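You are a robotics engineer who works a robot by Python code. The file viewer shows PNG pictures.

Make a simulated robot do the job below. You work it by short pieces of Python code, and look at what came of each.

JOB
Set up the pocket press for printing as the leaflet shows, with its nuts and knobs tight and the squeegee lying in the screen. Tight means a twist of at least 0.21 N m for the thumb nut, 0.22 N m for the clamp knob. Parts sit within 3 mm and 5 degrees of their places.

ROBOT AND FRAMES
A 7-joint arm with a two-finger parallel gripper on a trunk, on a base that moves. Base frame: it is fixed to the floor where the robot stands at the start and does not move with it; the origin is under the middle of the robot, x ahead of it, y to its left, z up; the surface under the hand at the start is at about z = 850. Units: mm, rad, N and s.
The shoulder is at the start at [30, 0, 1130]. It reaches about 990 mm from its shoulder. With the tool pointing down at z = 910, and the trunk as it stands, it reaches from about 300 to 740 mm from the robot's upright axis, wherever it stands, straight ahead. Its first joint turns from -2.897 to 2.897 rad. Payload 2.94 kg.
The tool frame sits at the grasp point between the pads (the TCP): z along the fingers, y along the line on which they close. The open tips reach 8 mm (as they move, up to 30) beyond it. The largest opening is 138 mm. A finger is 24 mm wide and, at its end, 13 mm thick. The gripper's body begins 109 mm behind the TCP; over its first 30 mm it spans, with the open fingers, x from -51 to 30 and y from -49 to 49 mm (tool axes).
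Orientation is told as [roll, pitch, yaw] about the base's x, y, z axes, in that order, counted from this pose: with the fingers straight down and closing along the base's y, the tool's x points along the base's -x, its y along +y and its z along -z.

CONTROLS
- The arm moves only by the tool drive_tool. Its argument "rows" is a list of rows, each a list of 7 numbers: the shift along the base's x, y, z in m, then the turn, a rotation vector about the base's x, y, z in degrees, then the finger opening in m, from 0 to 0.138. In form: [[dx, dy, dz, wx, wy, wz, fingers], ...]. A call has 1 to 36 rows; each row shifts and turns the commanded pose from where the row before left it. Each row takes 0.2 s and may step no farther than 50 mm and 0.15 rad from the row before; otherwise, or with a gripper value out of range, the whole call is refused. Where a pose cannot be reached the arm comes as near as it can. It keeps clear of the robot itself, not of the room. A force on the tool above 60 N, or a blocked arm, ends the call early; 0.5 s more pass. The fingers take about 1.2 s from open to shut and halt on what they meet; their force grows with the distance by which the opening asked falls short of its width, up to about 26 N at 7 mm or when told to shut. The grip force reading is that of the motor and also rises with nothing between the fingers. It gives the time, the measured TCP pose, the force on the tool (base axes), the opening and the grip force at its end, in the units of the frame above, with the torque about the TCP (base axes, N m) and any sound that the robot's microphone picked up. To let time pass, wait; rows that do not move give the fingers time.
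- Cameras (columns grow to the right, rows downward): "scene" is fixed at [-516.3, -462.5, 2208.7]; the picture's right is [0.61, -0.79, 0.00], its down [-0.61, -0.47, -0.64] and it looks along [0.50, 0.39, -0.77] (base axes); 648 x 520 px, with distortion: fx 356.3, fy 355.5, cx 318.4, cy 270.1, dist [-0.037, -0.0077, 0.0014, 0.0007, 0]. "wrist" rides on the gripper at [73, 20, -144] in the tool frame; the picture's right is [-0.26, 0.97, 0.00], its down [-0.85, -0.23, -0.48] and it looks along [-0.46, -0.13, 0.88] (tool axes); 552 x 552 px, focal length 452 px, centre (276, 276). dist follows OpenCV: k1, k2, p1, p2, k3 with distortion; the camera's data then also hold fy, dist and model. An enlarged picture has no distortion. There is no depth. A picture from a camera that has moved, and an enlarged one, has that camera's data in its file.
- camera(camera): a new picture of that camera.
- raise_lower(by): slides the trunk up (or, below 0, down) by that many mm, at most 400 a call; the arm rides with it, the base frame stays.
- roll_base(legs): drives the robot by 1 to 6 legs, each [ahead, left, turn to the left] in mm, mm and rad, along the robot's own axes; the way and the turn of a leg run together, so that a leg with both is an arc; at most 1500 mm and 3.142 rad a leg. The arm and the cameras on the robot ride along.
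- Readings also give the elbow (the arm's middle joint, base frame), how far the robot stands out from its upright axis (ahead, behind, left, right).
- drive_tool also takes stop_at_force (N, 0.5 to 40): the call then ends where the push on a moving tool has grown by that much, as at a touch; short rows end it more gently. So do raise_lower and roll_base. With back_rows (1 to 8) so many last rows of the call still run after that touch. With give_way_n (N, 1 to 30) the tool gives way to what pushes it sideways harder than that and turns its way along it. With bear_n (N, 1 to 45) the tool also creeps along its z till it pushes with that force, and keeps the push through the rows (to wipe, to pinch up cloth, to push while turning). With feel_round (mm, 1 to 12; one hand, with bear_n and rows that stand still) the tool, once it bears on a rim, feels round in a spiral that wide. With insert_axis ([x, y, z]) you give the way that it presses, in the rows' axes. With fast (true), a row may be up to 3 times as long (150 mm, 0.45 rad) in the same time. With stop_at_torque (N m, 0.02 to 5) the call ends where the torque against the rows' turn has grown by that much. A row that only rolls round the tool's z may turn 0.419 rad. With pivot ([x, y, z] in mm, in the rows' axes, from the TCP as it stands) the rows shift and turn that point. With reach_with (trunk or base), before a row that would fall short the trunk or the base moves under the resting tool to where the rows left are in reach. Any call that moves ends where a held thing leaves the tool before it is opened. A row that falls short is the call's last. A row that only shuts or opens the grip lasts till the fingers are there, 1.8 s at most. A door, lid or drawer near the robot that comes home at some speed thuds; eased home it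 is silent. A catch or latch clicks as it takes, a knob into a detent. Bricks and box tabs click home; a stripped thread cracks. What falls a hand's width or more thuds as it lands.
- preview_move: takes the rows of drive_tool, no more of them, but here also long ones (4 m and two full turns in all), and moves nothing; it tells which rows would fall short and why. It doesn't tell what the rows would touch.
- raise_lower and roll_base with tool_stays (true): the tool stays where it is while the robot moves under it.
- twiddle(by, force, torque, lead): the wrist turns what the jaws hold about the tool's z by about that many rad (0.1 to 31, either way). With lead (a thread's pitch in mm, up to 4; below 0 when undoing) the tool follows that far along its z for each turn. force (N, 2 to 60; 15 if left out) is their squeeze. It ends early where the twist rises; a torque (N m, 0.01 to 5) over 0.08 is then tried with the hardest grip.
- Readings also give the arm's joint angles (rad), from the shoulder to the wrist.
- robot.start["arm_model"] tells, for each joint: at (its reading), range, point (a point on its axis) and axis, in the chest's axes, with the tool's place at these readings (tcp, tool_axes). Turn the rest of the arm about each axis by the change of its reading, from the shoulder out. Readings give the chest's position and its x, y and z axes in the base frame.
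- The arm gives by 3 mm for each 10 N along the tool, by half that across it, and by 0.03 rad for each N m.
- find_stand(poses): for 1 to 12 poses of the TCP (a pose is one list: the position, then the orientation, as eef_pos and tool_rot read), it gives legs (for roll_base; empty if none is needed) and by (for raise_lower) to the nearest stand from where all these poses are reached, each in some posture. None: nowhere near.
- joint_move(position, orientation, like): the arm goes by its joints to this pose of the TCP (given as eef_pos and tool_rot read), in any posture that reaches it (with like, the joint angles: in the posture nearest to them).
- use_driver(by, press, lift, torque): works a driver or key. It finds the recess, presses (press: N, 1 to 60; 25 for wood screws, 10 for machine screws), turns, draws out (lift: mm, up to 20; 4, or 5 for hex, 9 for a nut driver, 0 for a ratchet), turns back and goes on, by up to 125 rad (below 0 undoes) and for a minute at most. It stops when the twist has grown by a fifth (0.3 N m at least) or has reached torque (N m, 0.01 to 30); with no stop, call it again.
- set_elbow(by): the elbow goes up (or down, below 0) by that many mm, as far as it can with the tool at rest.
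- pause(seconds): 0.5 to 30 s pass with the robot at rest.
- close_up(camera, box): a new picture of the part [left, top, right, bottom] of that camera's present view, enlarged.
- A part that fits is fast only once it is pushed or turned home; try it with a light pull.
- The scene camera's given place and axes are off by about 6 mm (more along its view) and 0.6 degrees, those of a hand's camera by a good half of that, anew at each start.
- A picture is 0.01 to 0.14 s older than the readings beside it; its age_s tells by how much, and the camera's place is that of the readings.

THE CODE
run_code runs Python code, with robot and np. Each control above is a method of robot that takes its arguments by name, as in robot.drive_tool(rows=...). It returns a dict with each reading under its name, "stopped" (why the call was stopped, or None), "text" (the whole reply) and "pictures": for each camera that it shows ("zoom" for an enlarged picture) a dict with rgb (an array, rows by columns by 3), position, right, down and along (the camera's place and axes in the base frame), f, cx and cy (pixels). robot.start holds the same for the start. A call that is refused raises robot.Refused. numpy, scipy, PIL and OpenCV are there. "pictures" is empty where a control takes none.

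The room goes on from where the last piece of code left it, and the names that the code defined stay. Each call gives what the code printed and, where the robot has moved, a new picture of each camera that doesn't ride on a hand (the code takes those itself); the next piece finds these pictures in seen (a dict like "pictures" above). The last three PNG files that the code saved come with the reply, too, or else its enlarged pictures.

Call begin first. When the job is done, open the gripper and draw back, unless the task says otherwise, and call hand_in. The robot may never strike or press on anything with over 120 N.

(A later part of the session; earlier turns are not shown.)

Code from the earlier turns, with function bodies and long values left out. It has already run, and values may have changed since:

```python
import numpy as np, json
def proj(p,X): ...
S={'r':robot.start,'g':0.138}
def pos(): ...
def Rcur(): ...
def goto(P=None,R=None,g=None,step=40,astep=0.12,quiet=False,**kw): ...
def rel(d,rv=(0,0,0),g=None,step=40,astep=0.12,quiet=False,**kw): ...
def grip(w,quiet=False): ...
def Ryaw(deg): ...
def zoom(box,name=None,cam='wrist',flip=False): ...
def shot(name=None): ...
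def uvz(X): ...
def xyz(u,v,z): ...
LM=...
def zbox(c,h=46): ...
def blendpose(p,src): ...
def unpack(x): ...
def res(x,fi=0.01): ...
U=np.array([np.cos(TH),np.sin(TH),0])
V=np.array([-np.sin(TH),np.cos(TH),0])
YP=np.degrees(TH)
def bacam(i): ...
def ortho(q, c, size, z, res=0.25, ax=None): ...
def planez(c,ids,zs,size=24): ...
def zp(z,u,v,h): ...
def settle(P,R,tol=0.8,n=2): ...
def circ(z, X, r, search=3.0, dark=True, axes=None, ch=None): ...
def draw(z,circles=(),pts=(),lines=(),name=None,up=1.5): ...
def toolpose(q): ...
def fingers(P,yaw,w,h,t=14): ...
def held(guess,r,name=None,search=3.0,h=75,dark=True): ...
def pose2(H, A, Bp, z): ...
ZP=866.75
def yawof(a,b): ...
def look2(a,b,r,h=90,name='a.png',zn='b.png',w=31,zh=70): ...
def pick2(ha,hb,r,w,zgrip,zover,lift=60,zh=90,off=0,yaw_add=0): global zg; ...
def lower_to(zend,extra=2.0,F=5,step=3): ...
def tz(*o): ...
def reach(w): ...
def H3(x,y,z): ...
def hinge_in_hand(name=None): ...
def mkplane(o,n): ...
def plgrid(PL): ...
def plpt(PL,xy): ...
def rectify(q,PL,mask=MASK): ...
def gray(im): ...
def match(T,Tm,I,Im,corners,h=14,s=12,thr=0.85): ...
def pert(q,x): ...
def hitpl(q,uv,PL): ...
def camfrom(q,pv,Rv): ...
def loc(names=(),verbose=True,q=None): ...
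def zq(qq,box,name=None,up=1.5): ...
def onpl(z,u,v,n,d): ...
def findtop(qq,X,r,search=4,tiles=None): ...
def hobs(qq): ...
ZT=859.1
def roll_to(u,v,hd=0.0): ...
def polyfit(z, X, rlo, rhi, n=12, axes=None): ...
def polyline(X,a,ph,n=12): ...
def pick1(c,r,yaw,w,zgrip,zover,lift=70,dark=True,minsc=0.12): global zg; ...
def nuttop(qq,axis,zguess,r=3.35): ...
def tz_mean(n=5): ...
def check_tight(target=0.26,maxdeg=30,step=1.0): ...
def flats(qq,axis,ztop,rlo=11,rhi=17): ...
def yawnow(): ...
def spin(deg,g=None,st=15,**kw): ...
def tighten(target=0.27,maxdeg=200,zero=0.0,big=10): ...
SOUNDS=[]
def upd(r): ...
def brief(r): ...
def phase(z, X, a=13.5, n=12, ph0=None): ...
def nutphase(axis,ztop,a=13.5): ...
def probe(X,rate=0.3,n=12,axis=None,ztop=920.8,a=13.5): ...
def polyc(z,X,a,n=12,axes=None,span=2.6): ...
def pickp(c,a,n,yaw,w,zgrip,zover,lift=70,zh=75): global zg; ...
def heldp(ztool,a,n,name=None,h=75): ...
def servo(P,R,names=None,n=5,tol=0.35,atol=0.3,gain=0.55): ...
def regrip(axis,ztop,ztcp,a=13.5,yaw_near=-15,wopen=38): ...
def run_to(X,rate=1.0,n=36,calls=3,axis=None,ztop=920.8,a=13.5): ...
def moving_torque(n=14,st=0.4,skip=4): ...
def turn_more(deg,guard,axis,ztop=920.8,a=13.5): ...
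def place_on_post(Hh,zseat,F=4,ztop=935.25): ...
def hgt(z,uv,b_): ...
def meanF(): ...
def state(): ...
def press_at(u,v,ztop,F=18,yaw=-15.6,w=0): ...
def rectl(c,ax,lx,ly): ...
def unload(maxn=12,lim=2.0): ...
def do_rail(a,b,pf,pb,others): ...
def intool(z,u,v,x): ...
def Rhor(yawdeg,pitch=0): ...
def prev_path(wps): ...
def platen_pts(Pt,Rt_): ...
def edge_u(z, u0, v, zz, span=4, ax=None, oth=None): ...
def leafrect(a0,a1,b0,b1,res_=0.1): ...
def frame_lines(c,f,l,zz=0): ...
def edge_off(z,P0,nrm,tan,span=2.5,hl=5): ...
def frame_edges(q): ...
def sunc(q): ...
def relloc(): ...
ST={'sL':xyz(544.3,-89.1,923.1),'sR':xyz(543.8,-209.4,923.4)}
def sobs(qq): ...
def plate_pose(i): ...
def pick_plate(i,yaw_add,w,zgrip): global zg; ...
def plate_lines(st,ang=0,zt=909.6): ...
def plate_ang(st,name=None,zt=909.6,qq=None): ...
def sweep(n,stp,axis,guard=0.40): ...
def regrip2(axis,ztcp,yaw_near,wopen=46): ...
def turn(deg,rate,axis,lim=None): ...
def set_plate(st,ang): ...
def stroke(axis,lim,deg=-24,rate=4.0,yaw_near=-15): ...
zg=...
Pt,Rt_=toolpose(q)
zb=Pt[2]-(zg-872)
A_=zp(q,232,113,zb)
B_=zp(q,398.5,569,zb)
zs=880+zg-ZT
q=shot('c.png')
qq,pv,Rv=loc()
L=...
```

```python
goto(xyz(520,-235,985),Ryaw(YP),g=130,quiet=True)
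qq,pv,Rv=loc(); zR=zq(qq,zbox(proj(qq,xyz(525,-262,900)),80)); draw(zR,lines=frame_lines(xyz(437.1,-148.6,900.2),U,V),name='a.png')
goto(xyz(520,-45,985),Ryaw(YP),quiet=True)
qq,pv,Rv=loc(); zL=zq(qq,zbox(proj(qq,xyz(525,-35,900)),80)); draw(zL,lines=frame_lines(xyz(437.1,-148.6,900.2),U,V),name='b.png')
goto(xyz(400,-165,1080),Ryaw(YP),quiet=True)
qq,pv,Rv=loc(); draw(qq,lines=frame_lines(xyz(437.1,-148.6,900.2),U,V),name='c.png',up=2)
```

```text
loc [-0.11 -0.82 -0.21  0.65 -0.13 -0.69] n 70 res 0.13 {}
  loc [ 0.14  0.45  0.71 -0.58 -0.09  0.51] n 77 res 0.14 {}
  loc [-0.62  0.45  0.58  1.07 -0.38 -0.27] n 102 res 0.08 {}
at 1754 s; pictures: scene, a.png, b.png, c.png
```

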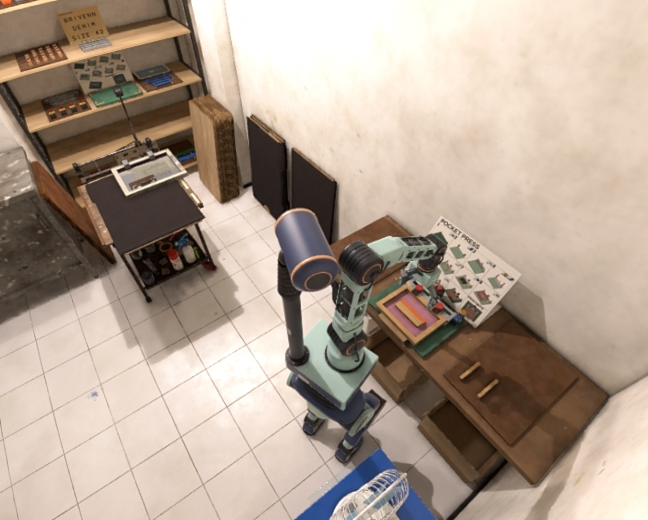

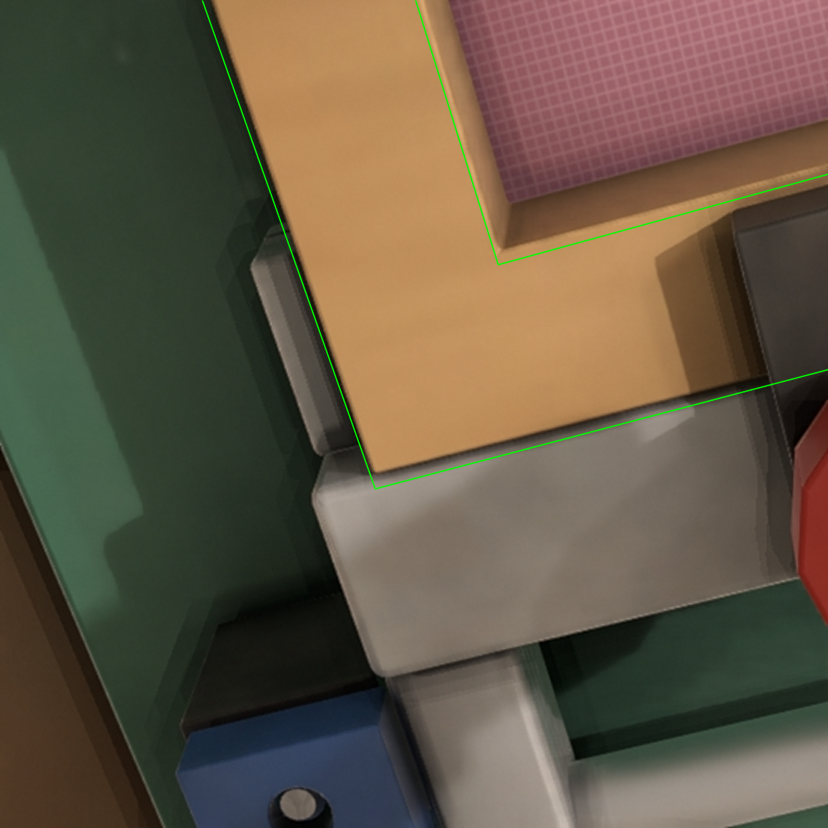

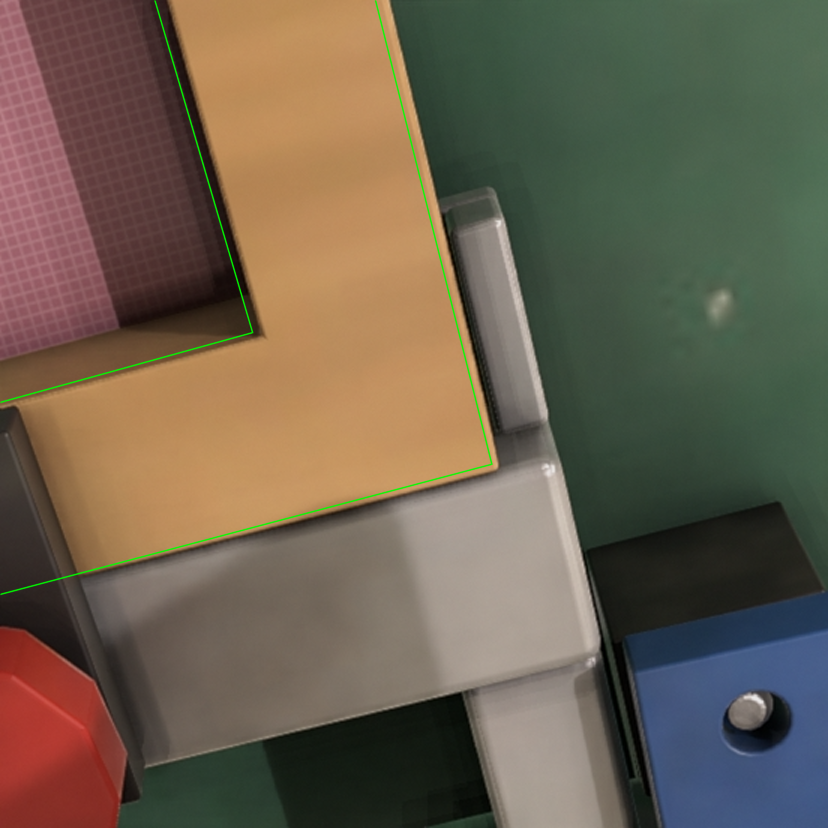

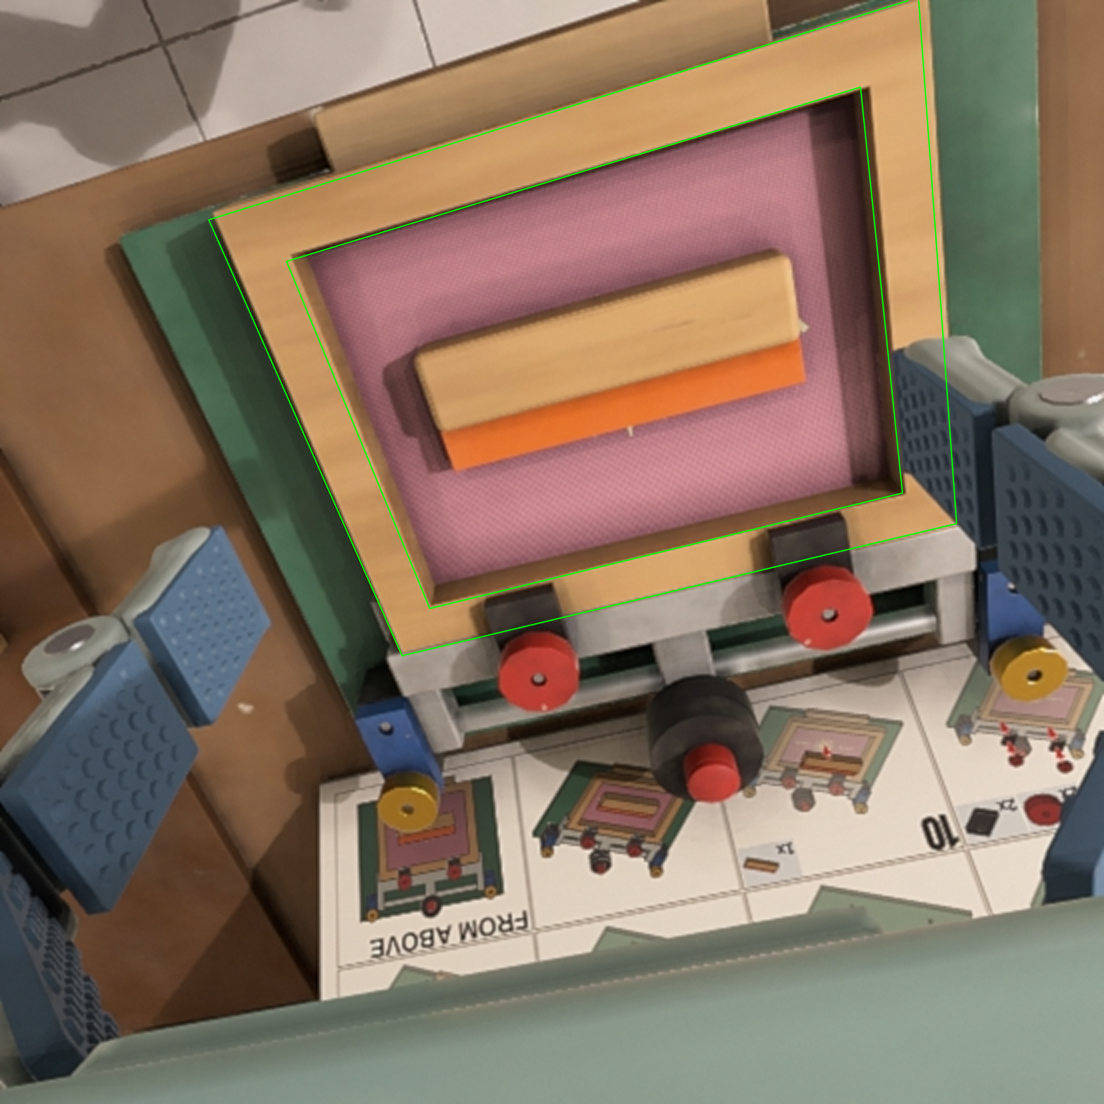

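```python
print({k:uvz(v) for k,v in LM.items()})
qq['up']=2
fo=[uvz(zp(qq,*p,900.2)) for p in ((214,213),(929,-3),(401,651))]
fi=[uvz(zp(qq,*p,900.2)) for p in ((295,255),(868,87),(432,603),(905,493))]
print(fo); print(fi, np.mean(fi,0))
print('base corner FR',uvz(zp(qq,122,243,ZP)),'left edge',uvz(zp(qq,1037,10,ZP)),uvz(zp(qq,1042,370,ZP)),'right edge',uvz(zp(qq,335,700,ZP)))
print('cap pins',uvz(zp(zR,297,803,LM['Rf'][2])) if 'Rf' in LM else '', uvz(zp(zL,748,710,LM['Lf'][2])) if 'Lf' in LM else '')
print('bar ends',uvz(zp(zR,312,495,900)),uvz(zp(zL,556,465,900)),'frame corners',uvz(zp(zR,374,473,900.2)),uvz(zp(zL,497,468,900.2)))
print('platen lip',uvz(zp(qq,315,118,878)),uvz(zp(qq,330,168,878)),uvz(zp(qq,772,40,878)))
print('squeegee blade',uvz(zp(qq,453,470,893)),uvz(zp(qq,804,381,893)))
```

```text
{'pLf': array([375.8 , -59.83, 875.98]), 'pRf': array([ 375.81, -236.95,  876.2 ]), 'pLb': array([455.73, -59.87, 875.86]), 'pRb': array([ 455.75, -237.07,  876.02]), 'pBl': array([ 499.18, -108.4 ,  876.01]), 'pBr': array([ 499.27, -188.59,  876.05]), 'Lf': array([565.84,  -8.37, 902.84]), 'Lr': array([602.05,  -8.23, 917.45]), 'Rf': array([ 565.87, -289.01,  902.46]), 'Rr': array([ 601.99, -288.89,  917.36])}
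[array([ 340.51, -265.86,  900.2 ]), array([342.88, -25.48, 900.2 ]), array([ 529.53, -268.21,  900.2 ])]
[array([ 360.89, -244.86,  900.2 ]), array([362.69, -46.3 , 900.2 ]), array([ 509.69, -246.76,  900.2 ]), array([512.37, -47.65, 900.2 ])] [ 436.41 -146.39  900.2 ]
base corner FR [ 342.49 -317.16  866.75] left edge [358.67  21.86 866.75] [490.39  21.25 866.75] right edge [ 569.57 -323.32  866.75]
cap pins [ 565.38 -288.94  902.46] [565.64  -8.33 902.84]
bar ends [ 531.01 -275.44  900.  ] [534.04 -22.22 900.  ] frame corners [ 530.32 -268.15  900.2 ] [532.63 -28.18 900.2 ]
platen lip [ 322.55 -226.44  878.  ] [ 338.96 -227.64  878.  ] [342.32 -69.35 878.  ]
squeegee blade [ 456.37 -219.85  893.  ] [457.89 -78.62 893.  ]
at 1754 s; pictures: none, as the robot has not moved
```

```python
res={}
for k,vv,nm in (('R',-232,'a.png'),('L',-62,'b.png')):
    goto(xyz(490,vv-20,985),Ryaw(YP),g=130,quiet=True)
    qq,pv,Rv=loc(); z=zq(qq,zbox(proj(qq,xyz(440,vv,893)),100)); res[k]=(qq,z)
    sg=-1 if k=='R' else 1
    e_b=edge_off(z,xyz(448,-148.6+sg*70,893.3),V,U,span=3.5,hl=6)
    e_f=edge_off(z,xyz(437,-148.6+sg*120,900.2),V,U,span=3.5,hl=10)
    e_u=edge_off(z,xyz(457,-148.6+sg*60,893.3),U,V,span=3.0,hl=6)
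    print(k,'blade end',e_b,'frame outer',e_f,'blade rear',e_u)
    draw(z,lines=frame_lines(xyz(437.1,-148.6,900.2),U,V)+[rectl(xyz(448,-148.6,893.3),U,18,140)],name=nm)
```

```text
loc [ 0.09 -0.86 -0.25  0.3  -0.07 -0.72] n 41 res 0.10 {}
R blade end -0.62 frame outer 1.22 blade rear -0.52
  loc [-0.4  -0.51 -0.08 -0.87  0.32  0.36] n 72 res 0.12 {}
L blade end 0.1 frame outer 1.58 blade rear 0.52
at 1757 s; pictures: scene, a.png, b.png
```

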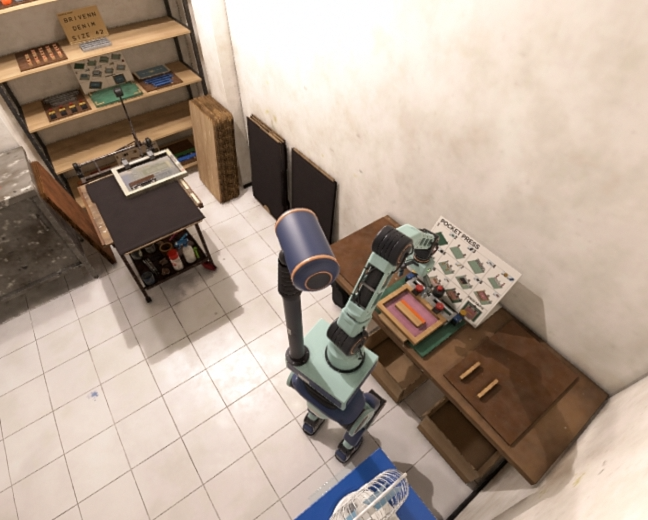

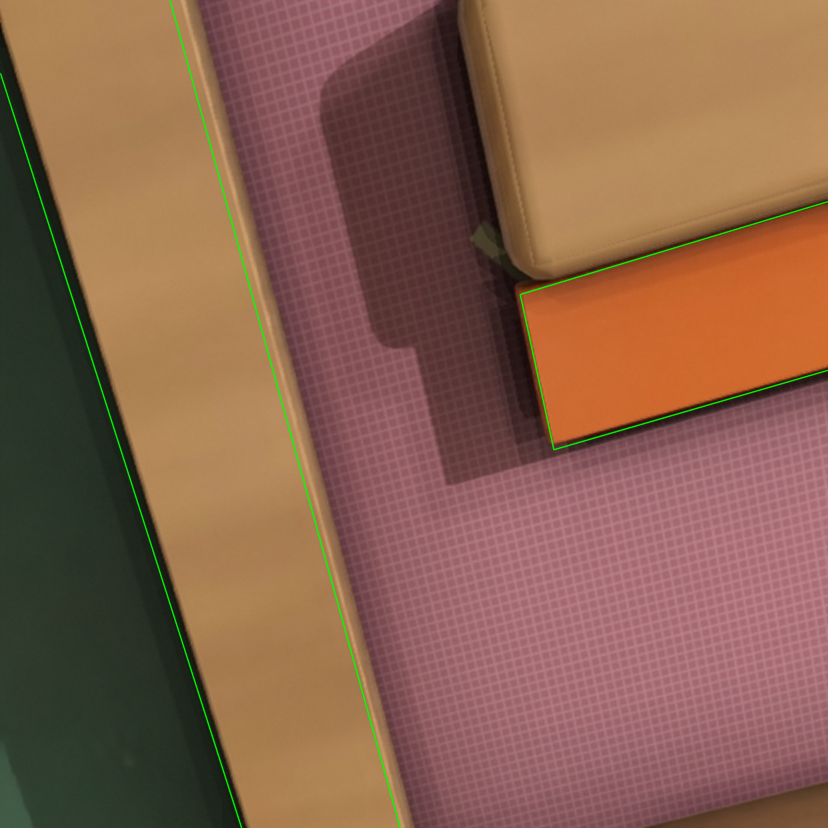

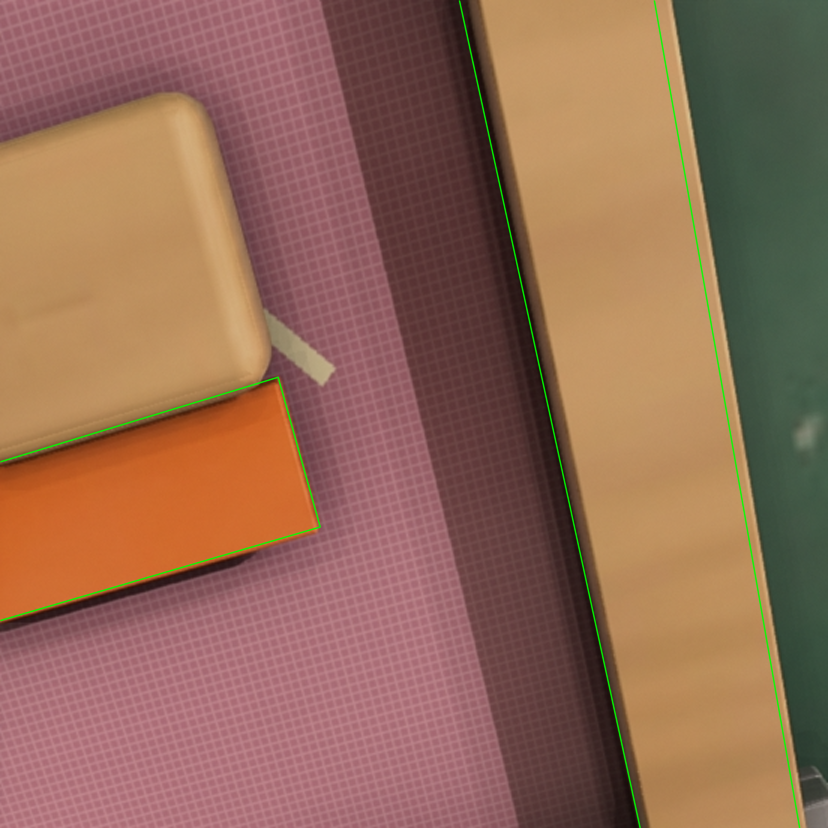

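```python
goto(xyz(470,-120,1060),Ryaw(YP),g=130,quiet=True); goto(xyz(400,-165,1130),Ryaw(YP),quiet=True)
upd(robot.pause(seconds=5))
qq,pv,Rv=loc(); draw(qq,name='a.png',up=2)
zoom([320,190,620,490],'b.png',cam='scene'); print(SOUNDS, S['r']['gripper_width'], pos())
```

```text
loc [-1.09  0.26  0.26 -0.15  0.32  0.5 ] n 152 res 0.09 {}
[(721.0, 'out of reach, approached as far as the arm can: row 5 (row 5: the arm is stretched; short by 8.0 mm and 0.0 rad)'), (883.8, 'heard: snap')] 129.7 [ 341.8 -266.5 1129.4]
at 1764 s; pictures: scene, a.png, b.png
```

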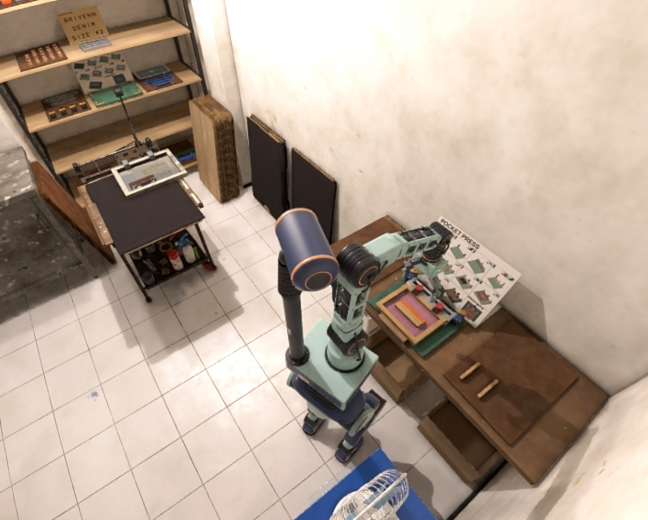

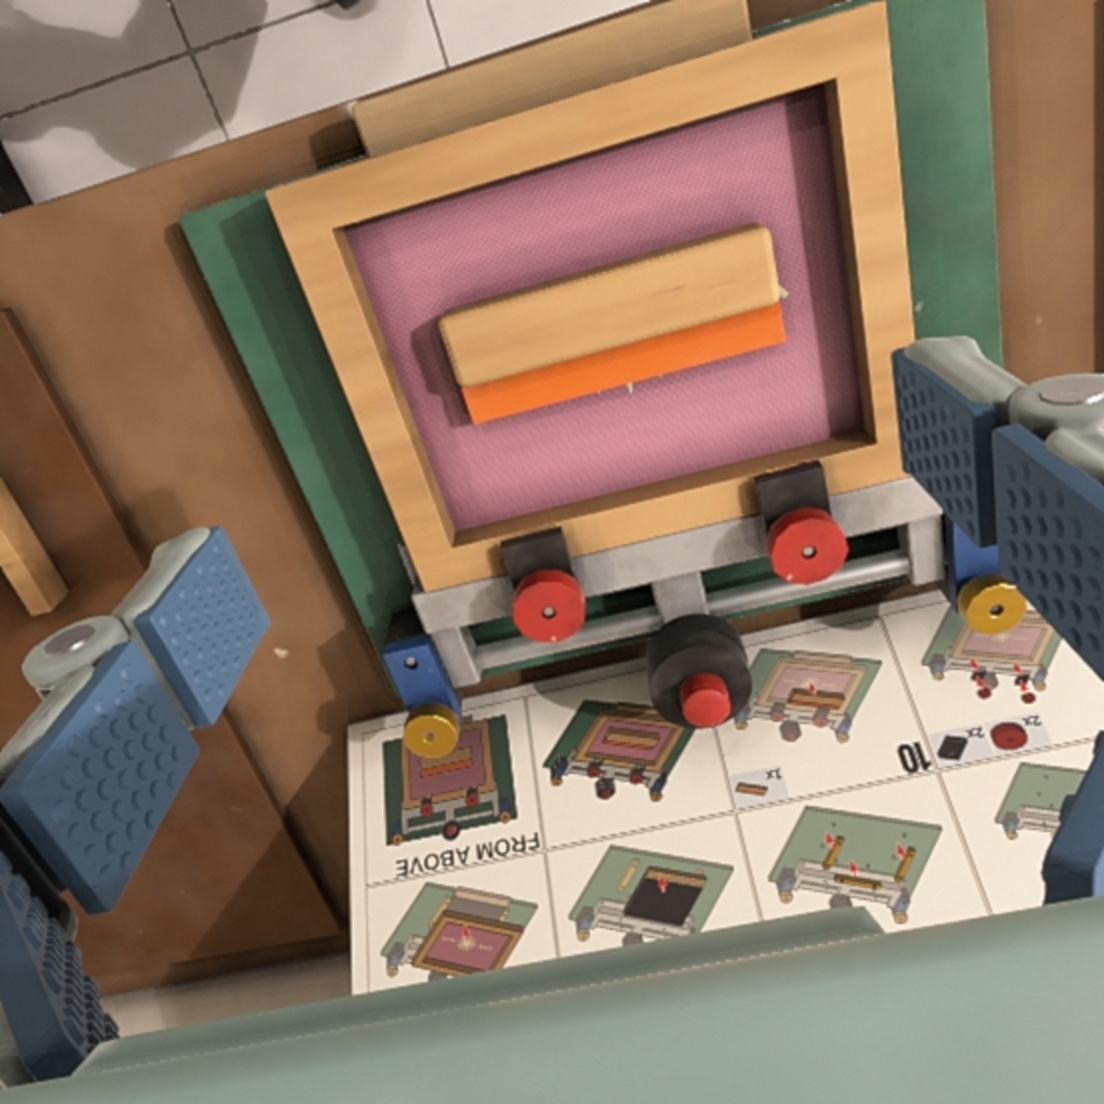

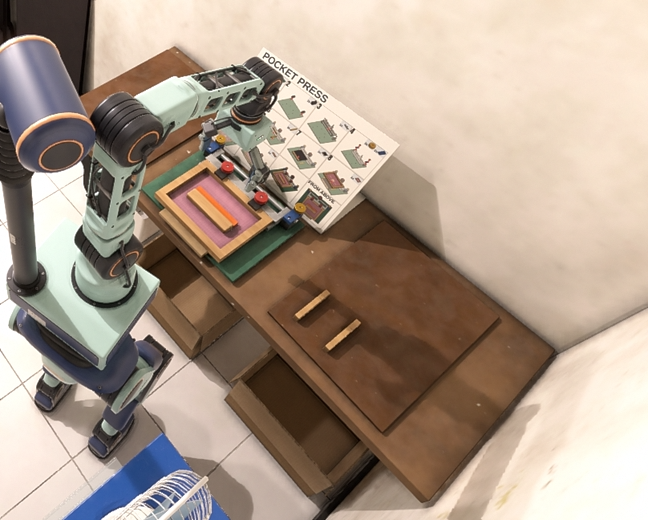

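Request:
hand_in()

```text
Handed in.
```

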